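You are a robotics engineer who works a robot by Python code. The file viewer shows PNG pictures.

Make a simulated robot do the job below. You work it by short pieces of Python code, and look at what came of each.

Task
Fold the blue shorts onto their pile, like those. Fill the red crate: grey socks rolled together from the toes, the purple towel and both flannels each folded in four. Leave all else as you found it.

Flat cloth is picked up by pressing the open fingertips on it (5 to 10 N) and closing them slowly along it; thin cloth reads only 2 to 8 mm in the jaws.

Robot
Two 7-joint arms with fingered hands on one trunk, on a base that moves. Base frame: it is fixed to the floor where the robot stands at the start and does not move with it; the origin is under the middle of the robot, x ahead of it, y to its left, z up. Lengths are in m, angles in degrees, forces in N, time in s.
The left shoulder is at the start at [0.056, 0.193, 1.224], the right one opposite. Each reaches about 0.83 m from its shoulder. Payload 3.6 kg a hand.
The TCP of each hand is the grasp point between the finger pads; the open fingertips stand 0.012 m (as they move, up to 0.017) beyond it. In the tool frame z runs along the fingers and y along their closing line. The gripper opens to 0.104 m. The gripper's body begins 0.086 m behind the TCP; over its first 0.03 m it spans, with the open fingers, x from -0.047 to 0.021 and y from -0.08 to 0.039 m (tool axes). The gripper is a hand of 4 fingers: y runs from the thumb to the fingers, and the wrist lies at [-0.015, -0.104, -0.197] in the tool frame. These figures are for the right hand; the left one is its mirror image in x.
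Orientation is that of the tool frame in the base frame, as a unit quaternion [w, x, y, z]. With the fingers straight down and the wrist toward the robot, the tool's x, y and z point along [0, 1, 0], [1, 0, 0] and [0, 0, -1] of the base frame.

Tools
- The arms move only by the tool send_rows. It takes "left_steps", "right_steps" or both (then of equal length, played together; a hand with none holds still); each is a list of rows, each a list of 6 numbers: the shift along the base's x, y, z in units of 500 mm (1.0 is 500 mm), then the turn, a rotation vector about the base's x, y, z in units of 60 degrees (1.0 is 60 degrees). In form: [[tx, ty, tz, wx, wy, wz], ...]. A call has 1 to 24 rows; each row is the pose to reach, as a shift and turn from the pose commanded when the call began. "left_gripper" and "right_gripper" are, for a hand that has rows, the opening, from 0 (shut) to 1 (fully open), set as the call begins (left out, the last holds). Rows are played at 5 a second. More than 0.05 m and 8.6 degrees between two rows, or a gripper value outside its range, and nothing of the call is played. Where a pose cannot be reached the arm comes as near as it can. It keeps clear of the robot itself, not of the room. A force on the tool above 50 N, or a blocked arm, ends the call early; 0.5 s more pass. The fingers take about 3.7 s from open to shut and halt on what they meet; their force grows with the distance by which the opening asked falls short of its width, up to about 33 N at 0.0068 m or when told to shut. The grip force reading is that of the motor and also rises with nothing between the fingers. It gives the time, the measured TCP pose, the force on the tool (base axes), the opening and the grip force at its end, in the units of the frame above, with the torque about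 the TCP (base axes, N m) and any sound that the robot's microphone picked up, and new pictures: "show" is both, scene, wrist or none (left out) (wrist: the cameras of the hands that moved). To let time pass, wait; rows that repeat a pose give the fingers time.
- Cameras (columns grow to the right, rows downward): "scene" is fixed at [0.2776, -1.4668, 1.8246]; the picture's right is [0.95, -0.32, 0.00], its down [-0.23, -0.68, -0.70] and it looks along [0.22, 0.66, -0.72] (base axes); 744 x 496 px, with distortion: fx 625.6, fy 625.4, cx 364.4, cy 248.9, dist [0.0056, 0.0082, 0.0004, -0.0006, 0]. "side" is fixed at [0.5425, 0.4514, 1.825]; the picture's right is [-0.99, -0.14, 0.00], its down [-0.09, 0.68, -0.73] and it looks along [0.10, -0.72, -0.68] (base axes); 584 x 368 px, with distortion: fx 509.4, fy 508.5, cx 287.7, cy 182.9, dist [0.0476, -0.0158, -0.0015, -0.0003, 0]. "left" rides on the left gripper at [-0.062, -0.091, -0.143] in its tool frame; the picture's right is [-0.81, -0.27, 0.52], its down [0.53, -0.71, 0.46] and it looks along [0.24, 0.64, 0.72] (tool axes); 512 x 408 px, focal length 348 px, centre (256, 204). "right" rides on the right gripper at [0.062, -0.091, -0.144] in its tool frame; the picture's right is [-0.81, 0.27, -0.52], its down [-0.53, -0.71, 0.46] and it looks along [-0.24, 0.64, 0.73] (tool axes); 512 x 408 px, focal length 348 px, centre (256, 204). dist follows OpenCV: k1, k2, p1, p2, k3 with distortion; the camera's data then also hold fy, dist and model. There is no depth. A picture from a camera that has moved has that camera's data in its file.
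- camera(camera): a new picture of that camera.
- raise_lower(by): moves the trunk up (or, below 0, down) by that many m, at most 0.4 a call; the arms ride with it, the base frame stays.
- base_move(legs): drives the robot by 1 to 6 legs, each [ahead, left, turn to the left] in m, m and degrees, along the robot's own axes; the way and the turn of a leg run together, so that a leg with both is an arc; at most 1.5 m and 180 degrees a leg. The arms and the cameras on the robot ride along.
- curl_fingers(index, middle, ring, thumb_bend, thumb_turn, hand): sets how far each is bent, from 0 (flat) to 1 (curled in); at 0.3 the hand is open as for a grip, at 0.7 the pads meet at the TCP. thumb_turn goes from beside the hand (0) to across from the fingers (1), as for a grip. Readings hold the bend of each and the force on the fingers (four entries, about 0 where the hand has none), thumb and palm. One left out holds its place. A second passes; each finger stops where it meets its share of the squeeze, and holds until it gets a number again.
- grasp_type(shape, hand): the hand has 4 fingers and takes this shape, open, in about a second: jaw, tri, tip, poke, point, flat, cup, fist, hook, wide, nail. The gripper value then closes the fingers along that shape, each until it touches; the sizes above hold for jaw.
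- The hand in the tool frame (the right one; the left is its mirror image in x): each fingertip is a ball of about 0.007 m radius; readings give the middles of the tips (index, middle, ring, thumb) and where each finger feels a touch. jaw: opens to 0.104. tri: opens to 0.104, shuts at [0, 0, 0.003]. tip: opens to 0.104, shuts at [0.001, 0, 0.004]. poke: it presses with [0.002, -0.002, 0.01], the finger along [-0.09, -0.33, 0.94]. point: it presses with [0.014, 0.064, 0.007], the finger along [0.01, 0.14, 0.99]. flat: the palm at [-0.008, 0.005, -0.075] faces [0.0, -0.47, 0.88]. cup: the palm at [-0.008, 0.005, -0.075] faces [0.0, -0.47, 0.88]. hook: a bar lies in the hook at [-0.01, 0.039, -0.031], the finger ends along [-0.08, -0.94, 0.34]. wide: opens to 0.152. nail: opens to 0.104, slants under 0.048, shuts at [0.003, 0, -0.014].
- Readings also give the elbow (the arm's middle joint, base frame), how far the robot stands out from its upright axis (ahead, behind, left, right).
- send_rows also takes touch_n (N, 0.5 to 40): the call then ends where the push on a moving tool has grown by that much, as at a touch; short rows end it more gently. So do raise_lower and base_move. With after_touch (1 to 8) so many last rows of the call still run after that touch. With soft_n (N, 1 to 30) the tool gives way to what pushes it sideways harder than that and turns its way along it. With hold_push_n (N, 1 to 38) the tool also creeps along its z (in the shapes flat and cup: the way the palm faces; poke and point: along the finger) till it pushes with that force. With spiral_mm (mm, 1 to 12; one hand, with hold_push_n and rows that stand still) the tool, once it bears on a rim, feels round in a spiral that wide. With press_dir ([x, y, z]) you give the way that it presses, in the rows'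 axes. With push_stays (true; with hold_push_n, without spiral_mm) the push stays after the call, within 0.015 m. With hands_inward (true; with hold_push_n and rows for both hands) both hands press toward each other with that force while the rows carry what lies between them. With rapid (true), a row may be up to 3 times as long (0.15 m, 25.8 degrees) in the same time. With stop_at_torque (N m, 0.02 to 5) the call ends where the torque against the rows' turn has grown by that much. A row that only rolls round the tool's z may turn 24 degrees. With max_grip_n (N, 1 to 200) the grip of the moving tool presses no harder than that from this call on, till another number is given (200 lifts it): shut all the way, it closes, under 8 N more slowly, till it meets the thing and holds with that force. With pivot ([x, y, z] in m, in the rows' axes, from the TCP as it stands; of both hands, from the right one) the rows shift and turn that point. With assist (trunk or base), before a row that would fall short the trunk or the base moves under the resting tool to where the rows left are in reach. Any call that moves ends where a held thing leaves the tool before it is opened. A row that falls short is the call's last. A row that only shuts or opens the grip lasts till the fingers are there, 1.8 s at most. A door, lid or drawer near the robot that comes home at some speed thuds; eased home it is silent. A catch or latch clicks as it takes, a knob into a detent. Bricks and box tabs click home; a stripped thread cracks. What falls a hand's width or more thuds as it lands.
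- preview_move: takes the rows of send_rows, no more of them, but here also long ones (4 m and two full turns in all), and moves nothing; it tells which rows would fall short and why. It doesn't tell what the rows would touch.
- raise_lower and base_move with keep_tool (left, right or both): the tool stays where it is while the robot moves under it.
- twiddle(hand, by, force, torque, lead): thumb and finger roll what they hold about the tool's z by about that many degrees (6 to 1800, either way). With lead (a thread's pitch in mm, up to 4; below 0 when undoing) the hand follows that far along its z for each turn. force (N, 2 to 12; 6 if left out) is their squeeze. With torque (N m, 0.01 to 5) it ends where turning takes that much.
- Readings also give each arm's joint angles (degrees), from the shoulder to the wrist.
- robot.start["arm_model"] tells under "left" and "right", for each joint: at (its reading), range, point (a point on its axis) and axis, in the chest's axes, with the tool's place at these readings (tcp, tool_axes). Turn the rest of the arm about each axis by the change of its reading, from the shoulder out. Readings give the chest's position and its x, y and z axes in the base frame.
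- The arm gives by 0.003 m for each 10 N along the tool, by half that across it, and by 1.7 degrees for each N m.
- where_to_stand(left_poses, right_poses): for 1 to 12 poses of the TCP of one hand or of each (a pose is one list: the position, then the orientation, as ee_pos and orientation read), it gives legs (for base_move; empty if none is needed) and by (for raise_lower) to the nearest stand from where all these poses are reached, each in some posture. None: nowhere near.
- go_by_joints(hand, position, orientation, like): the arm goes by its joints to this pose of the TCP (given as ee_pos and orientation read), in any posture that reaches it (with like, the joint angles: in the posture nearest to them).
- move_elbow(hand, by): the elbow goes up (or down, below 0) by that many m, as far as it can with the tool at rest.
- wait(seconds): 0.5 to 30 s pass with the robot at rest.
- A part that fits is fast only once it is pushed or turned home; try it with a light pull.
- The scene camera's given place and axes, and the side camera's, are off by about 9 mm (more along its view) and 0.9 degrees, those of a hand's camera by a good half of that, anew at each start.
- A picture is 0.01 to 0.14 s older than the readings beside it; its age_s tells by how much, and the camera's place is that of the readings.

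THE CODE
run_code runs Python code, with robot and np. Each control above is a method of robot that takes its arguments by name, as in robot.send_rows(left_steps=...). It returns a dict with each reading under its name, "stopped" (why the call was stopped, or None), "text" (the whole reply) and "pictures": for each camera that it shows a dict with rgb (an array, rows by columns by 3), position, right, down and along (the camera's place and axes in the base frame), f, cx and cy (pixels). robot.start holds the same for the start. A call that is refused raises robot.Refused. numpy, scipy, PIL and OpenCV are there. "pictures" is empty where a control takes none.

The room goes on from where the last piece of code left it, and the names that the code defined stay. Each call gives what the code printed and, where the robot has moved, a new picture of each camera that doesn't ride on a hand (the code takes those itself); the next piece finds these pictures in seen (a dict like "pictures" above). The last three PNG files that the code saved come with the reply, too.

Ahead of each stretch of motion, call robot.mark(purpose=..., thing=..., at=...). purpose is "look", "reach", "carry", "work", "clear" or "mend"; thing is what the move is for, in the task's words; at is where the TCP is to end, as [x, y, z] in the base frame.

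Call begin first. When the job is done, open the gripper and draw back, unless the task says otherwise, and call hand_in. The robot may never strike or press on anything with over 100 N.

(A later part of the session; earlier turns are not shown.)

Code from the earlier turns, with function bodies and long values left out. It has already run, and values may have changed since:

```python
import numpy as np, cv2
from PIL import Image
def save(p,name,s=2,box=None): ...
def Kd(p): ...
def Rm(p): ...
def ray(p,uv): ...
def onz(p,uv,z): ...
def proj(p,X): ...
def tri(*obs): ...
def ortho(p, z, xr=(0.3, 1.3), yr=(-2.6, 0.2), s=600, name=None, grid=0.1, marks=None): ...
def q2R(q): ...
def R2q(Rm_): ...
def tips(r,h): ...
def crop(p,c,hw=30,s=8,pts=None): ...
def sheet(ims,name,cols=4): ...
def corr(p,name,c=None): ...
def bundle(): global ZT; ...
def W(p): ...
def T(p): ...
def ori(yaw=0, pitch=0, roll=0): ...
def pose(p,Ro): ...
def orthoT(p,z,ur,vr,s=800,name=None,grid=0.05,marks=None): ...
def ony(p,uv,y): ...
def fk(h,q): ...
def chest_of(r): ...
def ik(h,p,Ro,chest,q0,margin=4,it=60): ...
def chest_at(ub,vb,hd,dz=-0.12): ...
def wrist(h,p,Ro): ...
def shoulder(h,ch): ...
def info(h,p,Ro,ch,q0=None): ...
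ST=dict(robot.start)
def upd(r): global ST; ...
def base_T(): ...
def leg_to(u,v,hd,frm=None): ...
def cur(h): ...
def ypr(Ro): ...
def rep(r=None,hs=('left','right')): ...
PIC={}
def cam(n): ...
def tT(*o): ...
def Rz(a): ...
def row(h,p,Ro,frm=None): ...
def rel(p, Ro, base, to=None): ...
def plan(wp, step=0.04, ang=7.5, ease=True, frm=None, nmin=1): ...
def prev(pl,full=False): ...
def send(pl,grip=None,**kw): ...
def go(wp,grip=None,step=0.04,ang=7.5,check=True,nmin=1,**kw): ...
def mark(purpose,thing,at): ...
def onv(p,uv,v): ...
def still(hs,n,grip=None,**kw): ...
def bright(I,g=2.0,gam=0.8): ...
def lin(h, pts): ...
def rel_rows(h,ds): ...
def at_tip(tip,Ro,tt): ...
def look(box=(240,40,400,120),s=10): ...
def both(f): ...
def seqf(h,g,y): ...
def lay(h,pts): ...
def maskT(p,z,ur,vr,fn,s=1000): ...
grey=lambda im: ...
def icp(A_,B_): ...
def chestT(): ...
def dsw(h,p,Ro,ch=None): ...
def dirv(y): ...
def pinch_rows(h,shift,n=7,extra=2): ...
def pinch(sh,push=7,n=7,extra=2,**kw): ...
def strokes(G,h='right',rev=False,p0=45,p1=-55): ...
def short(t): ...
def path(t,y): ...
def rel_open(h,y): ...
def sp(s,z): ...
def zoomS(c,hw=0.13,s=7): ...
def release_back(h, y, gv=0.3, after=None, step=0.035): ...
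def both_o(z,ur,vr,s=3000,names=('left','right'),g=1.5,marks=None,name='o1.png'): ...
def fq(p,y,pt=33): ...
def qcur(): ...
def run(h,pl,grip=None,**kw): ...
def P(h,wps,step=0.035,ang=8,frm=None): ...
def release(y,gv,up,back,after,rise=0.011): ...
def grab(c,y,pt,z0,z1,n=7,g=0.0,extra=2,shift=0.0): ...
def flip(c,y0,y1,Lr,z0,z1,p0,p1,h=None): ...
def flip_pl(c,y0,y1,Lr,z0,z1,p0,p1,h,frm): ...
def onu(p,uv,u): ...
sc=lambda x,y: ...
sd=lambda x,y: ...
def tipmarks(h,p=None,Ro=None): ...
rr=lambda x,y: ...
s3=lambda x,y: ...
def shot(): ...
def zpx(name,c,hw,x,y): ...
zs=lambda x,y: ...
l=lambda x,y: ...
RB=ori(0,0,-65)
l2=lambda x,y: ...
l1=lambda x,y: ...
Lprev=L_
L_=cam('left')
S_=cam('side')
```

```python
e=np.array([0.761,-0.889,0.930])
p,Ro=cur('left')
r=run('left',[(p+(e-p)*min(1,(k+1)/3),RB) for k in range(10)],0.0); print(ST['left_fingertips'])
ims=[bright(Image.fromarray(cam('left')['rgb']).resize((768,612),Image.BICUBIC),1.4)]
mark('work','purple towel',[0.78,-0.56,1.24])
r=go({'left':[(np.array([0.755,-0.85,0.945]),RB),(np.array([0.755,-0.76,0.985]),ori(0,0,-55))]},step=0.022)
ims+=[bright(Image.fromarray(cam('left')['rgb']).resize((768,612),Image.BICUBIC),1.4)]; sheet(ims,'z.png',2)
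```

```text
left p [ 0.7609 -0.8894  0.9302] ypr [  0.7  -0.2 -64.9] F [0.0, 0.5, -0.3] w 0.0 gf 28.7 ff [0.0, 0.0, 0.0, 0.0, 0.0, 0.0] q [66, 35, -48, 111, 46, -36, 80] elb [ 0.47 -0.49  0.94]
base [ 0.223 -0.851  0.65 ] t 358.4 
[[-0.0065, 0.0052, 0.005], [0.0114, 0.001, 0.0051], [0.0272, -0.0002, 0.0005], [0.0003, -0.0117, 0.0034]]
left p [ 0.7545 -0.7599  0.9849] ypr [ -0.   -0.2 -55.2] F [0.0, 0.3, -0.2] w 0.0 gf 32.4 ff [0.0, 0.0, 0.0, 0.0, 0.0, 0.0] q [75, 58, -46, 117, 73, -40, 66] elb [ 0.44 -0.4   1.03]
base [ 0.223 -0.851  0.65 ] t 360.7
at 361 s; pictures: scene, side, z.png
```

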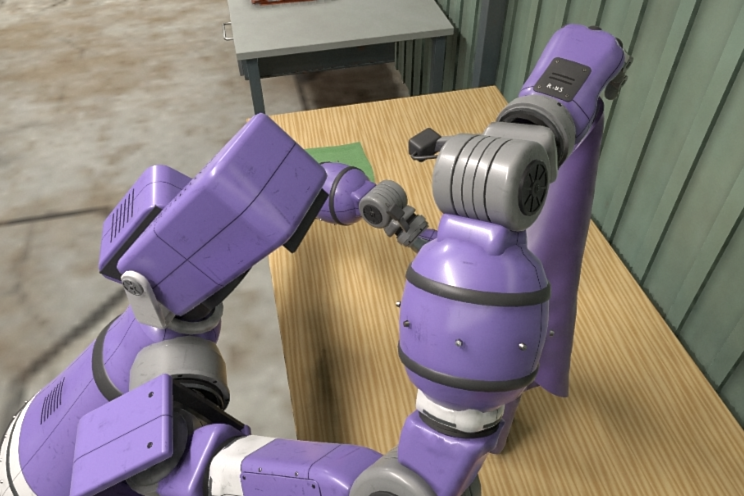

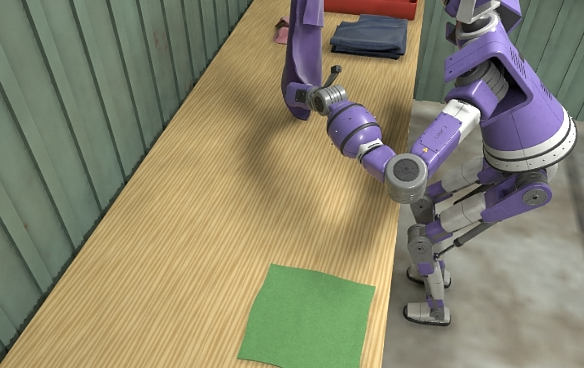

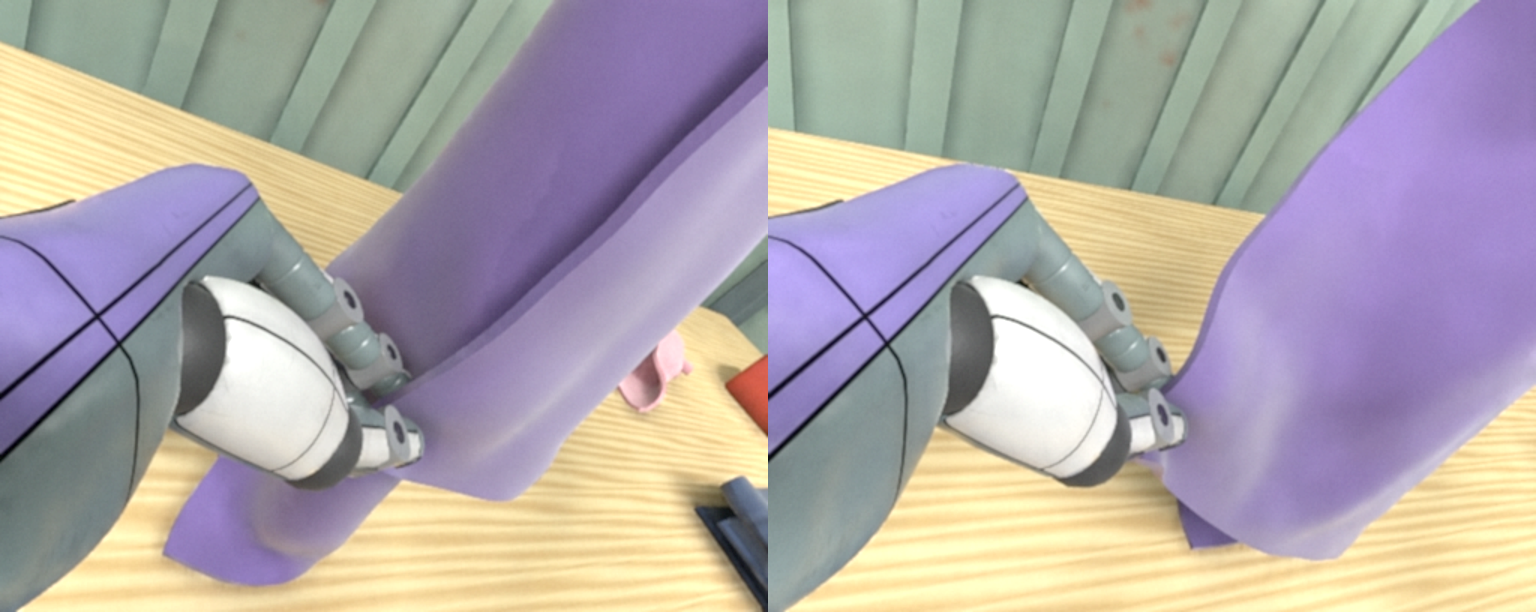

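```python
wp={'left':[(np.array([0.765,-0.63,1.12]),ori(-5,15,-30)),(np.array([0.79,-0.585,1.28]),ori(-10,35,-8))],'right':[(np.array([0.78,-1.03,1.43]),ori(35,48)),(np.array([0.79,-1.125,1.28]),ori(25,38))]}
pl=plan(wp,0.03,7.5); print(max(np.linalg.norm(a[0]-b[0]) for a,b in zip(pl['left'],pl['right'])))
r=go(wp,step=0.03)
for h in ('left','right'): cam(h)
sheet([bright(Image.fromarray(PIC[h]['rgb']).resize((768,612),Image.BICUBIC),1.4) for h in ('left','right')],'z.png',2)
```

```text
0.5400000000000004
left p [ 0.7905 -0.5851  1.2801] ypr [-9.9 35.  -7.9] F [-0.2, -0.3, -0.8] w 0.0 gf 33.4 ff [0.0, 0.0, 0.0, 0.0, 0.0, 0.1] q [118, 60, -38, 106, 68, -75, 35] elb [ 0.46 -0.39  1.16]
right p [ 0.7897 -1.1246  1.2799] ypr [25.2 37.8  0. ] F [-0.4, 1.0, -0.1] w 0.0 gf 32.7 ff [0.1, 0.0, 0.1, 0.0, 0.0, 0.1] q [122, 69, -47, 101, 88, -60, 10] elb [ 0.43 -1.32  1.17]
base [ 0.223 -0.851  0.65 ] t 366.2
at 367 s; pictures: scene, side, z.png
```

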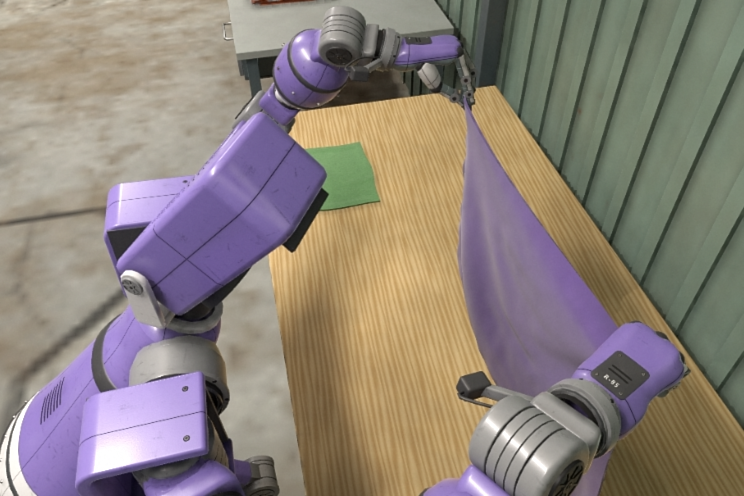

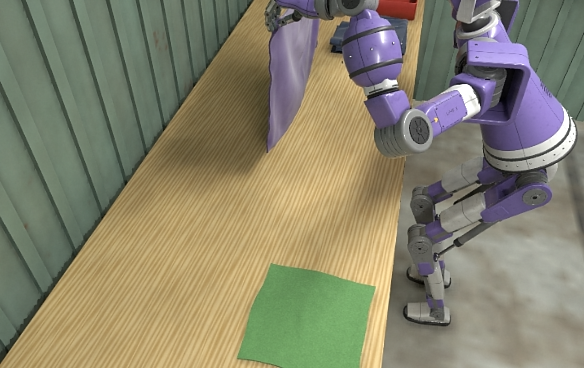

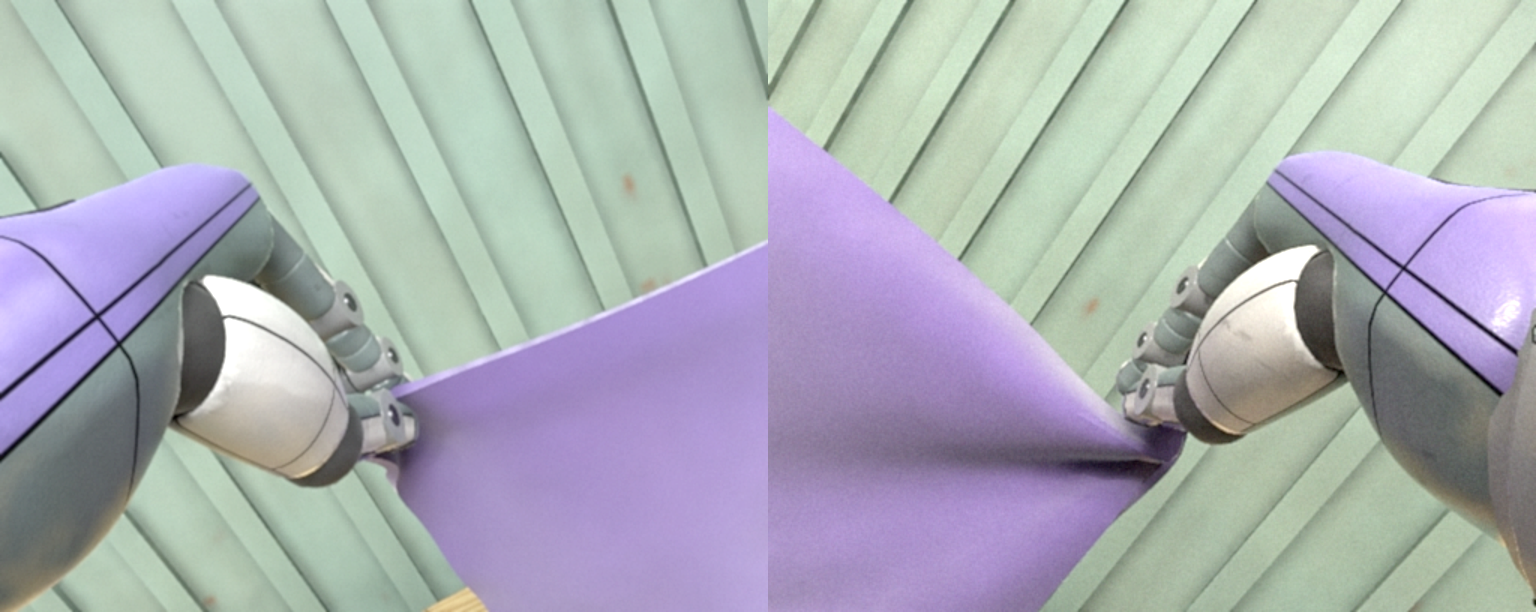

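```python
S_=cam('side'); Sc=cam('scene')
bright(Image.fromarray(PIC['right']['rgb']).crop((120,170,340,390)).resize((990,990),Image.BICUBIC),1.3).save('z.png')
bright(Image.fromarray(S_['rgb']).crop((250,0,340,165)).resize((630,1155),Image.LANCZOS),1.4).save('z2.png')
bright(Image.fromarray(Sc['rgb']).crop((430,60,720,496)).resize((754,1134),Image.LANCZOS),1.3).save('z3.png')
print(onu(S_,(268,152),0.79),onv(S_,(268,152),-0.57))
```

```text
[ 0.79   -0.4947  0.9631] [ 0.8127 -0.57    0.8983]
at 369 s; pictures: z.png, z2.png, z3.png
```

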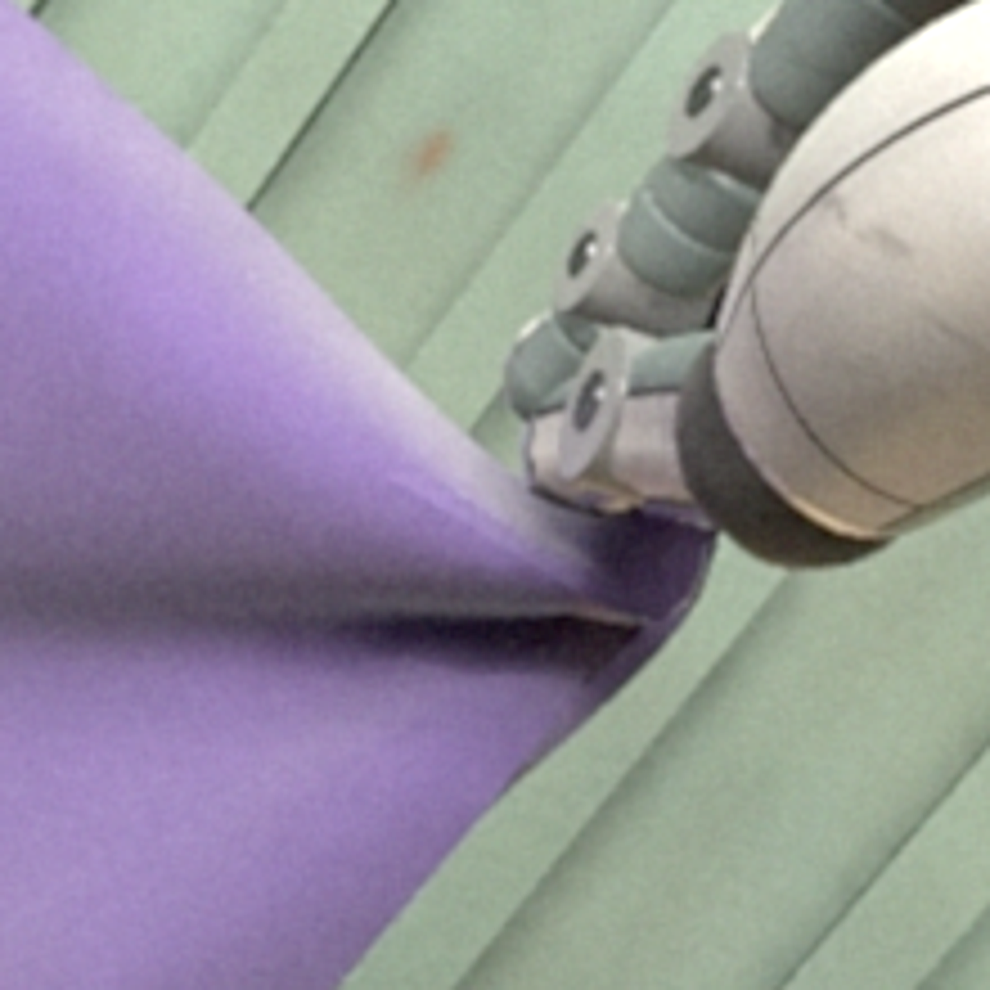

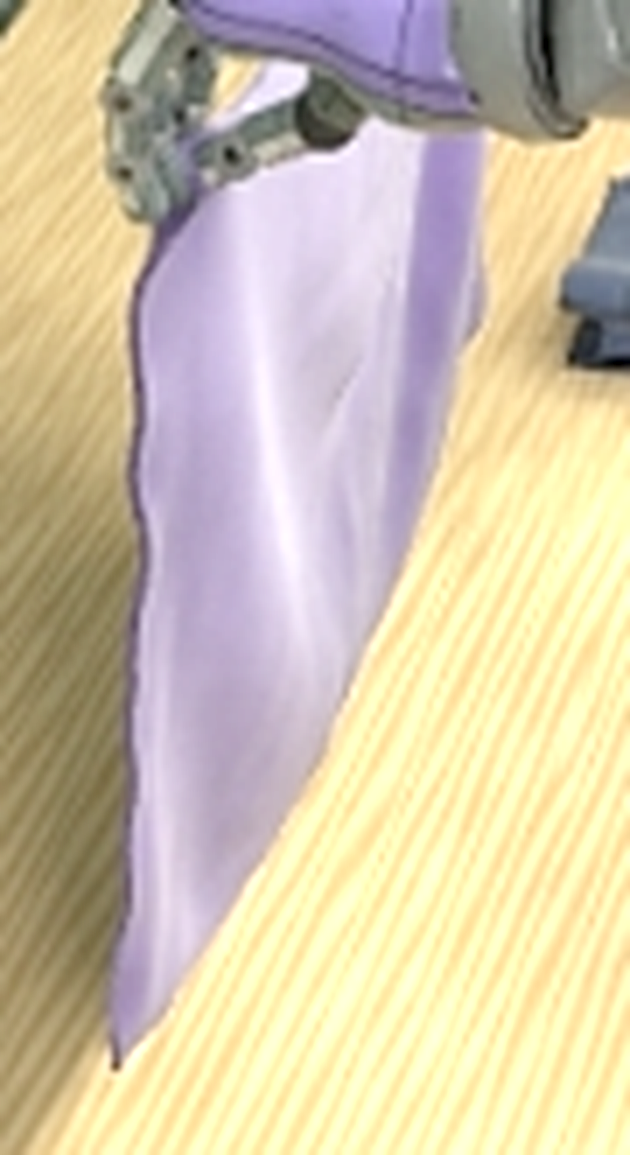

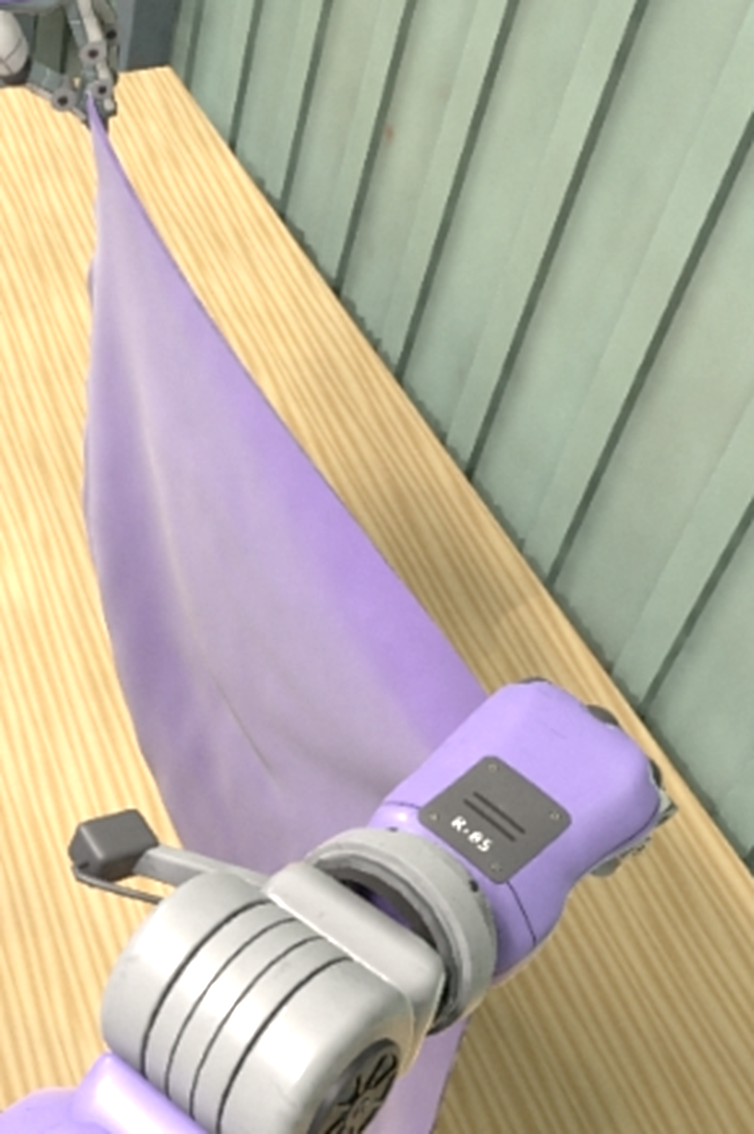

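```python
vc=-0.855; hw=0.276
def both(u,z,RL,RR,hw_=None,dz=0.0):
    h_=hw_ or hw
    return (np.array([u,vc+h_,z]),RL),(np.array([u,vc-h_,z+dz]),RR)
def WP(lst): return {'left':[a for a,b in lst],'right':[b for a,b in lst]}
RL0,RR0=ori(-5,25,-10),ori(12,18,48)
a=[both(0.675,1.235,RL0,RR0)]
rest=[both(0.71,1.18,RL0,RR0),both(0.81,1.08,ori(-5,15,-10),ori(10,10,48)),both(0.95,0.98,ori(-5,10,-10),ori(10,8,48)),both(0.86,0.96,ori(-8,25,-8),ori(35,28,30)),both(0.78,0.90,ori(-12,42,-3),ori(60,44,8)),both(0.735,0.835,ori(-15,50),ori(70,50))]
print(prev(plan(WP(a+rest),0.06,12)))
r=go(WP(a),step=0.025)
for h in ('left','right'): cam(h)
sheet([bright(Image.fromarray(PIC[h]['rgb']).resize((768,612),Image.BICUBIC),1.4) for h in ('left','right')],'z.png',2)
S_=cam('side'); bright(Image.fromarray(S_['rgb']).crop((270,0,390,185)).resize((720,1110),Image.LANCZOS),1.4).save('z2.png')
```

```text
every row is in reach
left p [ 0.6748 -0.5786  1.234 ] ypr [-4.9 25.2 -9.7] F [0.0, 0.2, -0.4] w 0.0 gf 33.2 ff [0.1, 0.0, 0.1, 0.1, 0.0, 0.0] q [114, 76, -31, 125, 82, -85, 47] elb [ 0.39 -0.36  1.16]
right p [ 0.6752 -1.1317  1.2356] ypr [11.3 17.8 48.3] F [-0.3, 0.7, -0.2] w 0.0 gf 33.3 ff [0.1, 0.1, 0.0, 0.0, 0.1, 0.1] q [112, 92, -45, 110, 122, -58, 38] elb [ 0.32 -1.35  1.16]
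base [ 0.223 -0.851  0.65 ] t 373.4
at 374 s; pictures: scene, side, z.png, z2.png
```

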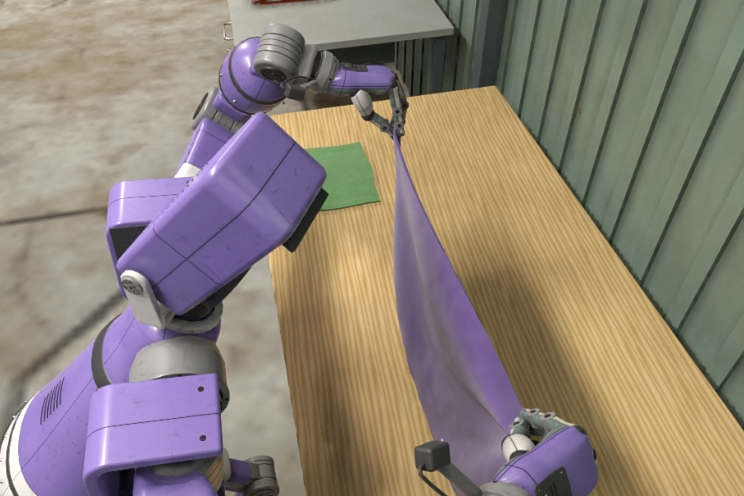

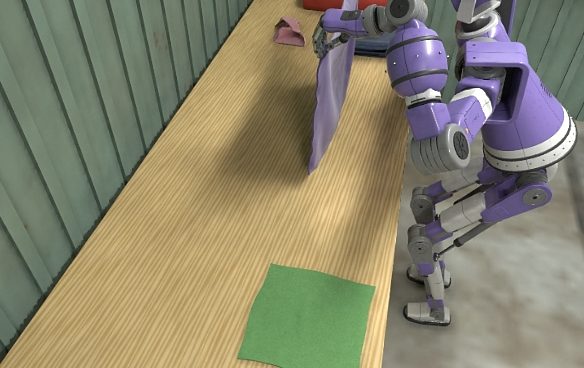

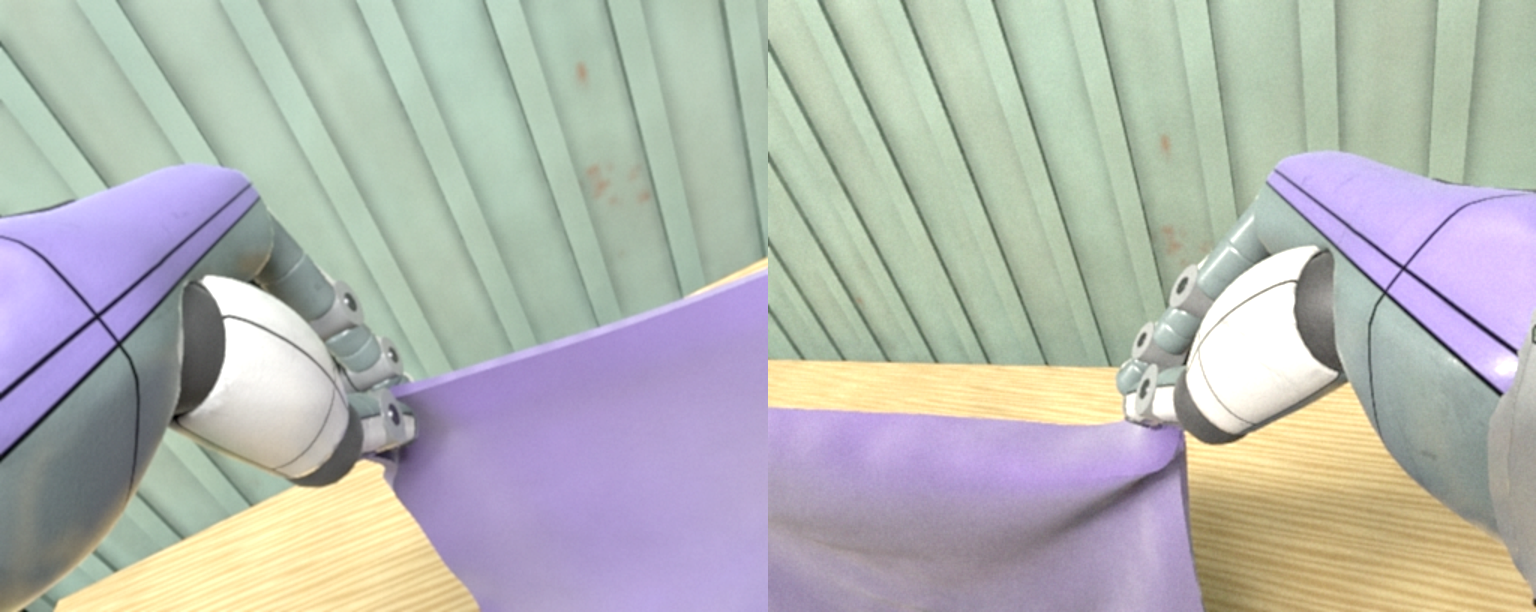

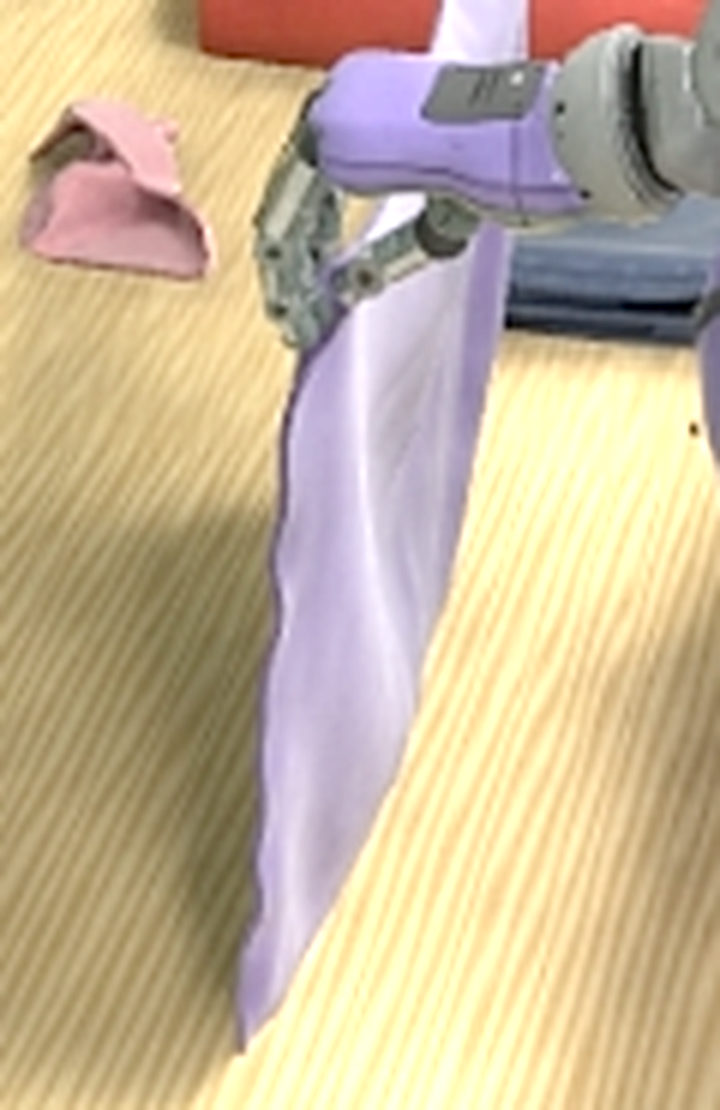

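```python
hw=0.281
mark('work','purple towel',[0.96,-1.136,0.975])
lst=[both(0.688,1.195,RL0,RR0),both(0.73,1.152,RL0,RR0),both(0.83,1.062,ori(-5,15,-10),ori(10,10,48)),both(0.96,0.975,ori(-5,10,-10),ori(10,8,48))]
r=go(WP(lst),step=0.025)
for h in ('left','right','scene','side'): cam(h)
sheet([bright(Image.fromarray(PIC[h]['rgb']).resize((768,612),Image.BICUBIC),1.4) for h in ('left','right')],'z.png',2)
sheet([bright(orthoT(PIC[h],0.806,(0.6,1.05),(-1.22,-0.5),1200,grid=0.05),1.3) for h in ('scene','side')],'o1.png',2)
```

```text
Traceback (most recent call last):
  File "code131", line 4, in <module>
    r=go(WP(lst),step=0.025)
  File "code12", line 54, in go
    if 'every row is in reach' not in t: raise RuntimeError(t)
                                         ^^^^^^^^^^^^^^^^^^^^^
RuntimeError: right hand would fall short: row 16, 17 (row 16: the arm is stretched; short by 0.004 m and 0.0 degrees; the last pose is in reach with the trunk moved by -0.1 m; with assist the robot looks for a place from which the rows are in reach)
at 375 s; pictures: scene, side
```

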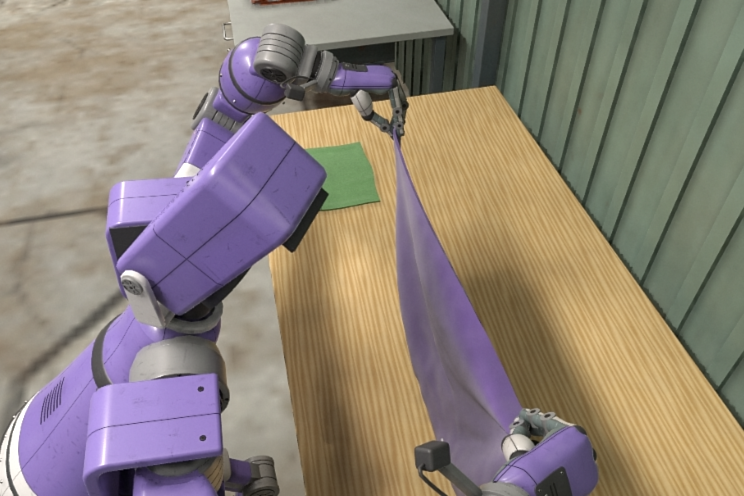

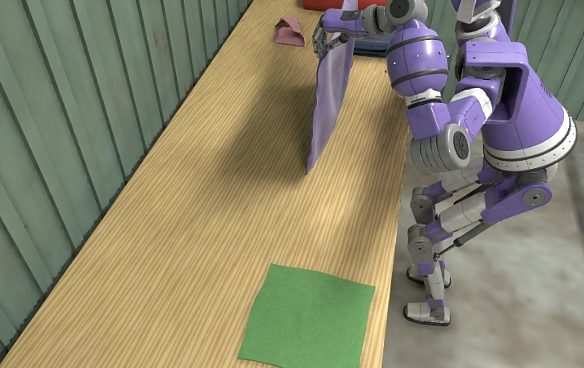

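```python
mark('work','purple towel',[0.945,-1.136,0.98])
lst=[both(0.686,1.195,RL0,RR0),both(0.725,1.152,RL0,RR0),both(0.825,1.062,ori(-5,18,-10),ori(10,14,48)),both(0.945,0.98,ori(-5,14,-10),ori(10,14,46))]
r=go(WP(lst),step=0.025)
for h in ('left','right','scene','side'): cam(h)
sheet([bright(Image.fromarray(PIC[h]['rgb']).resize((768,612),Image.BICUBIC),1.4) for h in ('left','right')],'z.png',2)
sheet([bright(orthoT(PIC[h],0.806,(0.6,1.05),(-1.22,-0.5),1200,grid=0.05),1.3) for h in ('scene','side')],'o1.png',2)
```

```text
left p [ 0.9446 -0.5749  0.9805] ypr [ -5.   13.9 -10. ] F [-0.5, -0.3, -0.7] w 0.0 gf 33.3 ff [0.0, 0.0, 0.0, 0.0, 0.1, 0.1] q [100, 44, -53, 71, 63, -54, 20] elb [ 0.53 -0.45  1.07]
right p [ 0.945  -1.1355  0.9796] ypr [10.6 14.6 45.8] F [-0.4, 1.0, 0.3] w 0.0 gf 32.5 ff [0.1, 0.1, 0.1, 0.0, 0.0, 0.0] q [102, 44, -59, 43, 122, -52, -11] elb [ 0.53 -1.24  1.08]
base [ 0.223 -0.851  0.65 ] t 378.8
at 379 s; pictures: scene, side, z.png, o1.png
```

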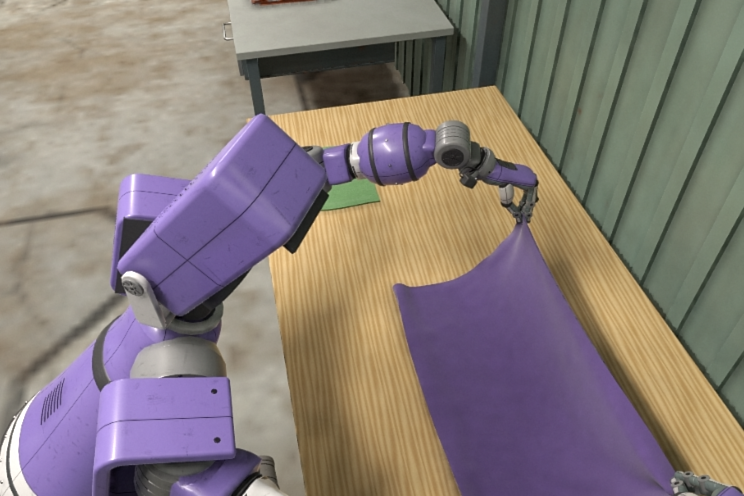

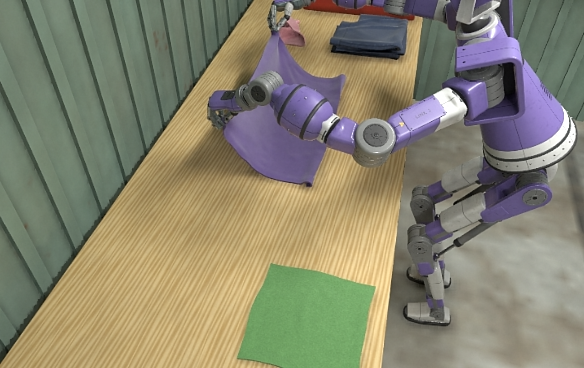

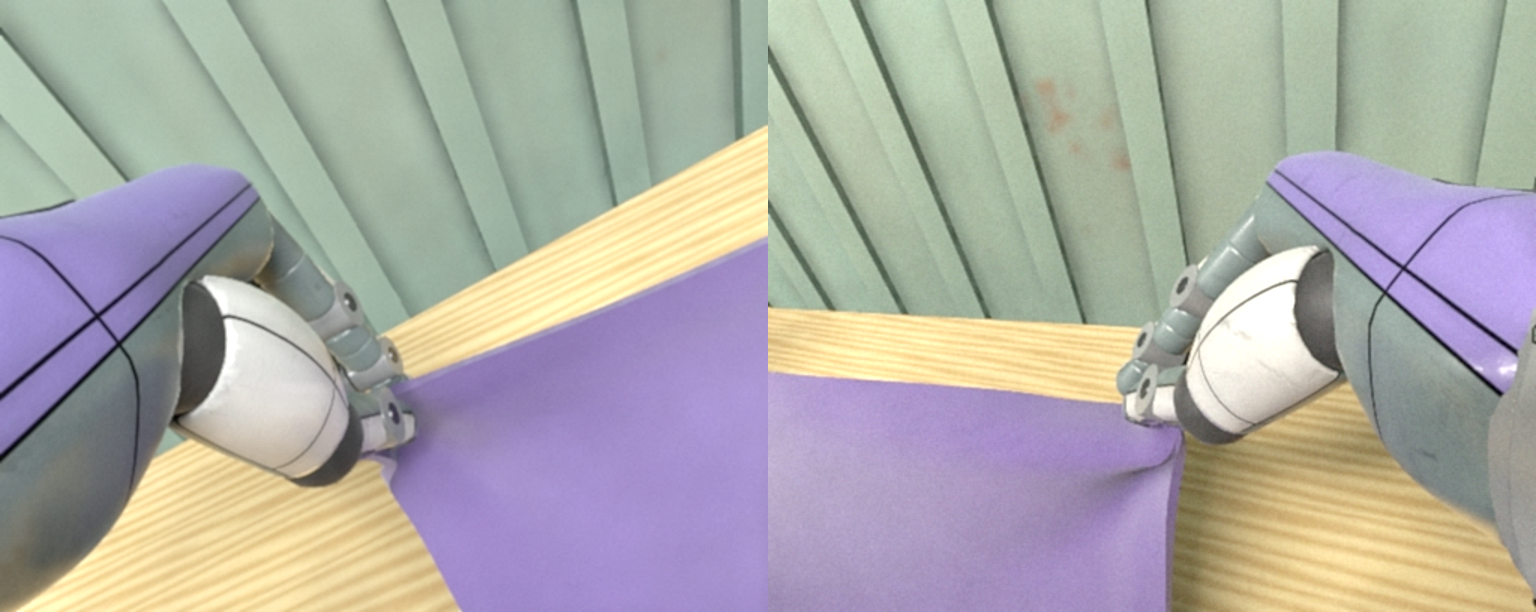

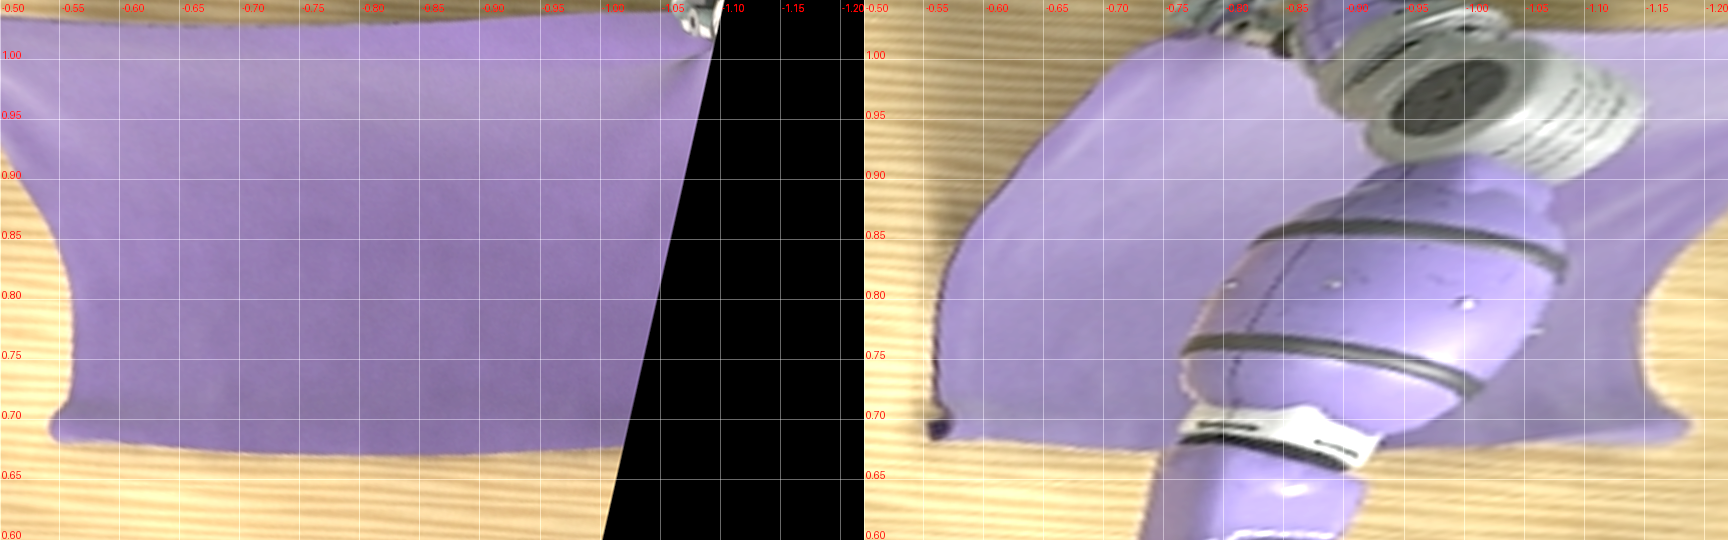

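```python
S_,Sc=PIC['side'],PIC['scene']
sheet([bright(Image.fromarray(S_['rgb']).crop((285,160,335,200)).resize((750,600),Image.LANCZOS),1.4),bright(Image.fromarray(S_['rgb']).crop((315,60,365,100)).resize((750,600),Image.LANCZOS),1.4),bright(Image.fromarray(Sc['rgb']).crop((375,265,450,325)).resize((750,600),Image.LANCZOS),1.3)],'z.png',2)
```

```text
at 379 s; pictures: z.png
```

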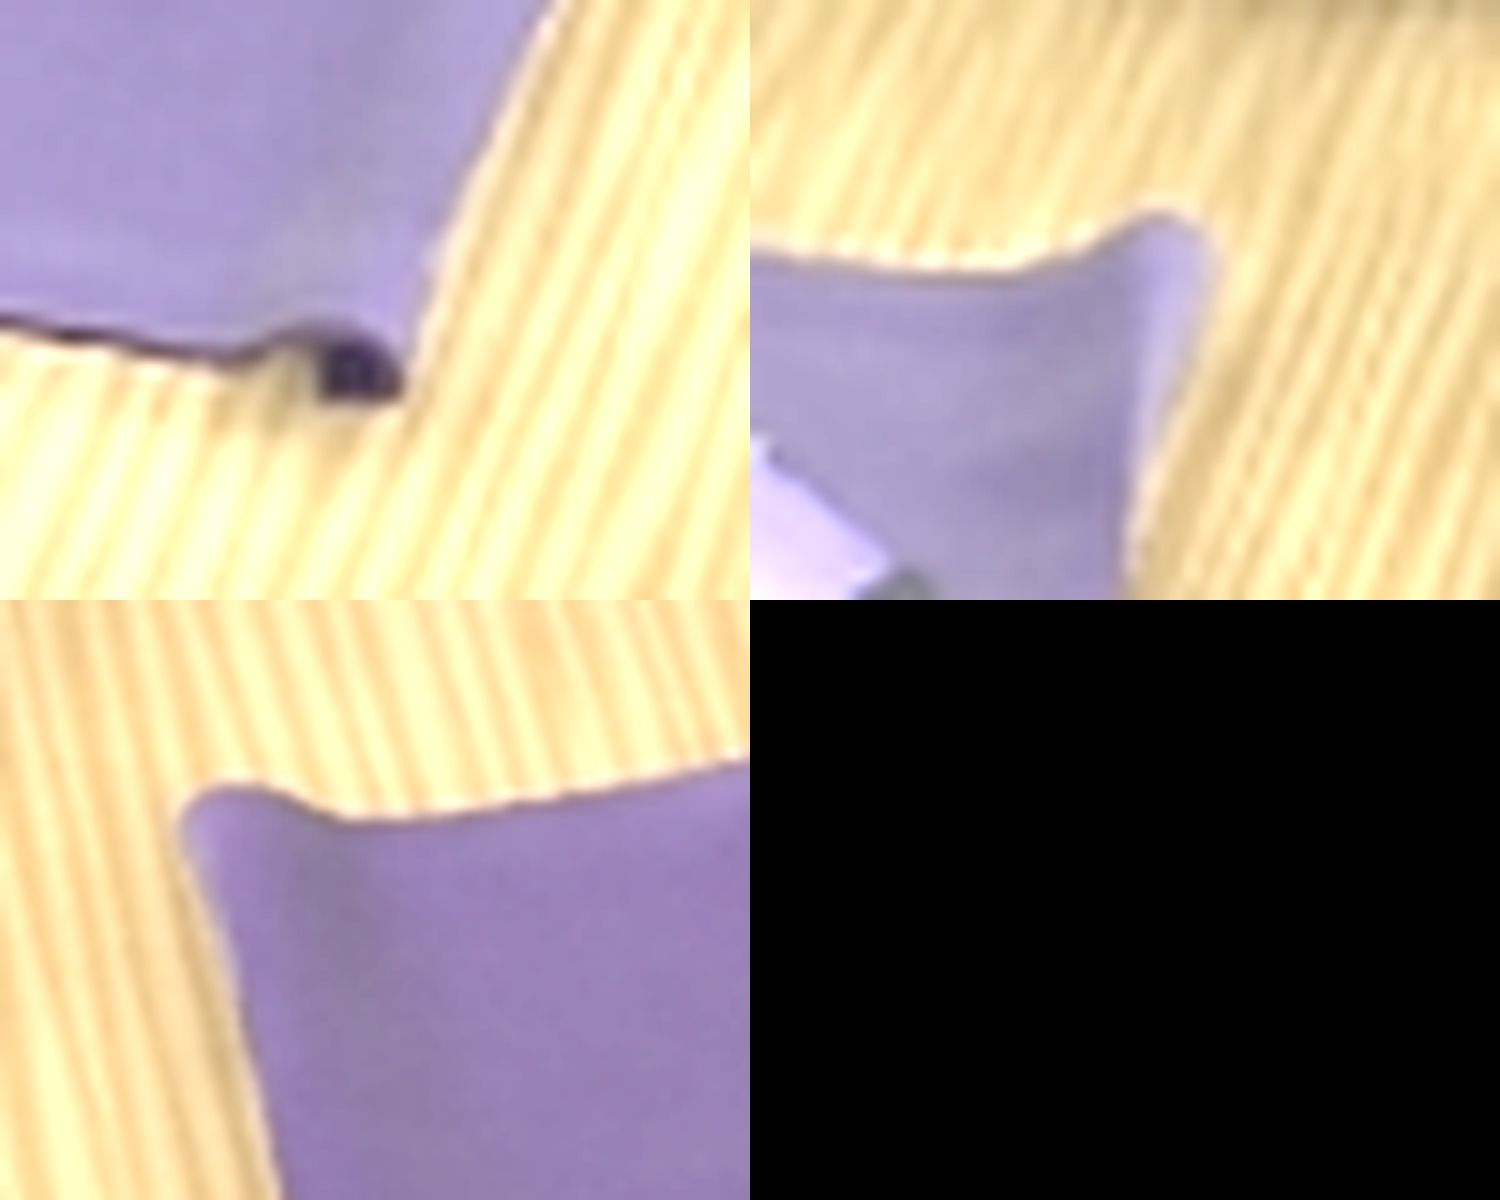

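```python
mark('work','purple towel',[1.01,-1.136,0.98])
r=upd(robot.base_move(legs=[[0.065,0,0]])); rep(r)
for h in ('scene','side'): cam(h)
S_,Sc=PIC['side'],PIC['scene']
sheet([bright(Image.fromarray(S_['rgb']).crop((275,160,325,200)).resize((750,600),Image.LANCZOS),1.4),bright(Image.fromarray(S_['rgb']).crop((305,60,355,100)).resize((750,600),Image.LANCZOS),1.4)],'z.png',2)
sheet([bright(orthoT(PIC[h],0.806,(0.6,1.05),(-1.22,-0.5),1200,grid=0.05),1.3) for h in ('scene','side')],'o1.png',2)
```

```text
left p [ 1.0101 -0.5738  0.9804] ypr [ -5.  14. -10.] F [-0.6, -0.6, -0.3] w 0.0 gf 33.2 ff [0.0, 0.0, 0.1, 0.0, 0.0, 0.0] q [100, 44, -53, 71, 63, -54, 20] elb [ 0.59 -0.45  1.07]
right p [ 1.0096 -1.1353  0.9796] ypr [10.4 14.5 45.6] F [-0.5, 0.6, 0.3] w 0.0 gf 32.7 ff [0.0, 0.1, 0.1, 0.0, 0.1, 0.0] q [102, 44, -59, 44, 122, -52, -11] elb [ 0.6  -1.24  1.08]
base [ 0.288 -0.848  0.55 ] t 381.0
at 381 s; pictures: scene, side, z.png, o1.png
```

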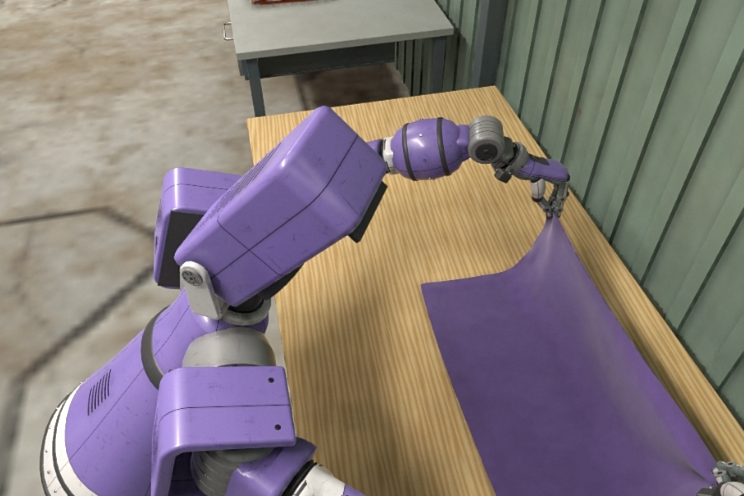

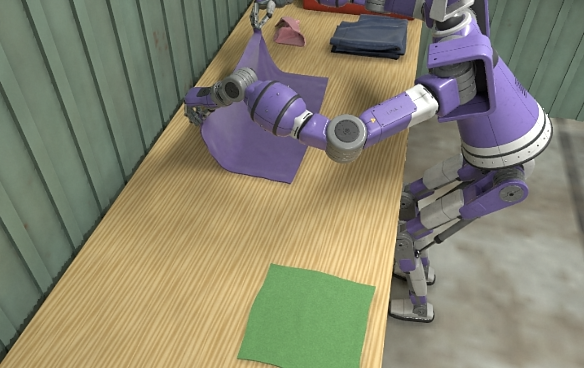

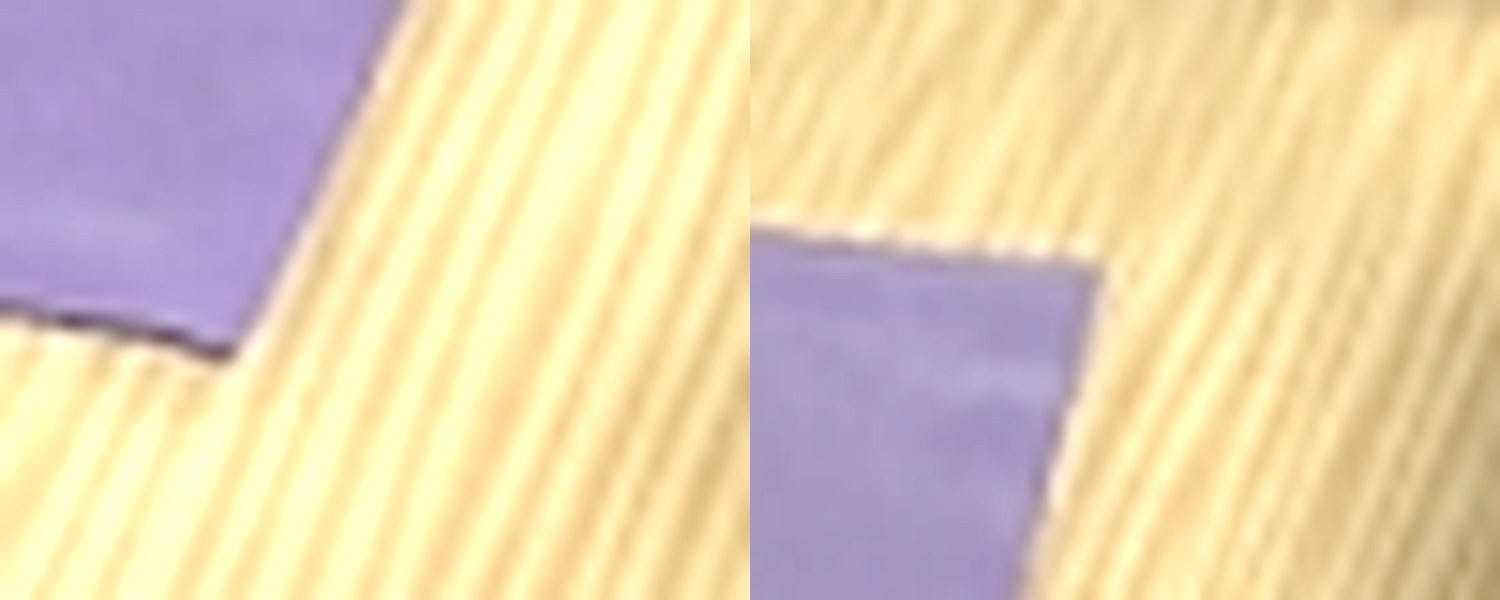

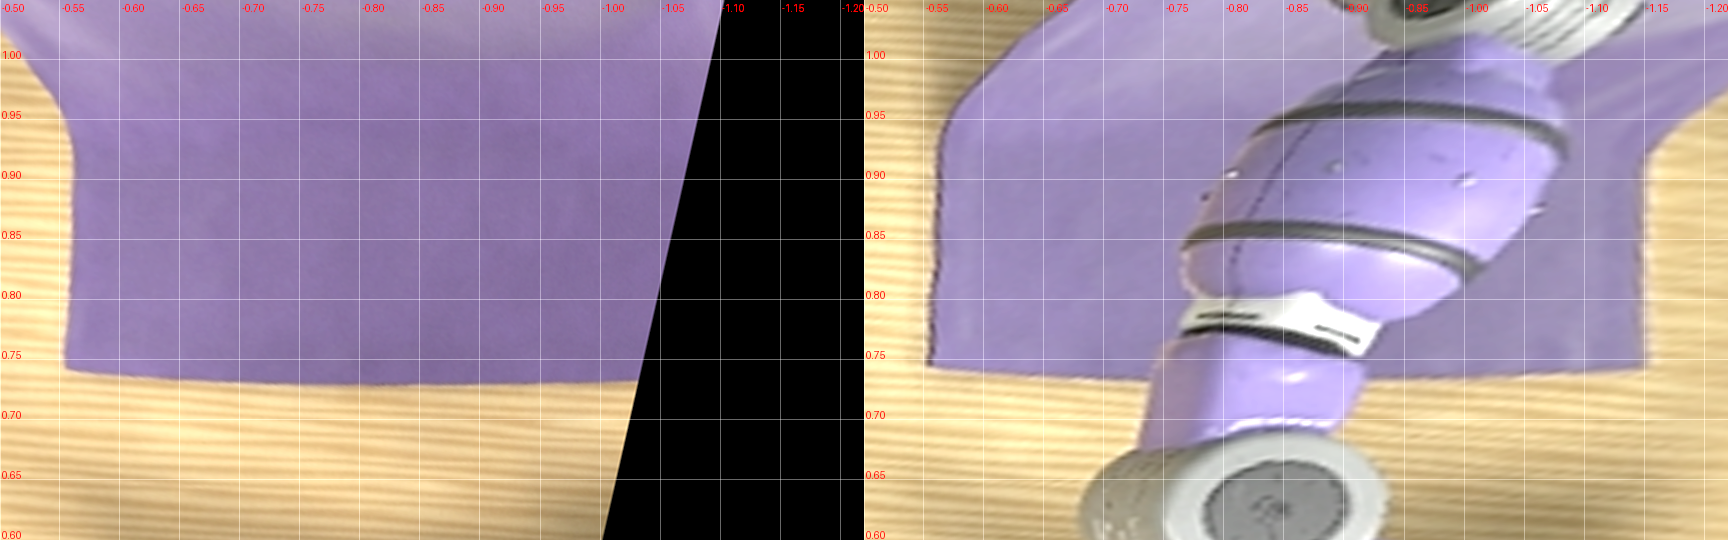

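```python
vc=-0.856; hw=0.282
mark('work','purple towel',[0.751,-1.138,0.828])
lst=[both(0.93,0.985,ori(-8,22,-8),ori(30,24,32)),both(0.835,0.94,ori(-12,36,-4),ori(55,38,12)),both(0.778,0.872,ori(-15,44),ori(68,45)),both(0.757,0.832,ori(-15,45),ori(70,45))]
r=go(WP(lst),step=0.025)
for h in ('left','right','scene','side'): cam(h)
sheet([bright(Image.fromarray(PIC[h]['rgb']).resize((768,612),Image.BICUBIC),1.4) for h in ('left','right')],'z.png',2)
sheet([bright(orthoT(PIC[h],0.812,(0.6,1.05),(-1.22,-0.5),1200,grid=0.05),1.3) for h in ('scene','side')],'o1.png',2)
```

```text
left p [ 0.7564 -0.5742  0.8312] ypr [-14.9  44.9  -0. ] F [-0.3, 0.3, -0.2] w 0.0 gf 33.0 ff [0.1, 0.0, 0.0, 0.0, 0.0, 0.0] q [12, 75, -26, 121, -72, -32, 131] elb [ 0.36 -0.36  1.05]
right p [ 0.7566 -1.1376  0.8321] ypr [70.1 45.2 -0.2] F [-0.2, 0.5, 0.2] w 0.0 gf 33.1 ff [0.1, 0.0, 0.0, 0.0, 0.0, 0.1] q [38, 55, -12, 75, 142, -74, -99] elb [ 0.42 -1.29  0.96]
base [ 0.288 -0.848  0.55 ] t 384.9
at 385 s; pictures: scene, side, z.png, o1.png
```

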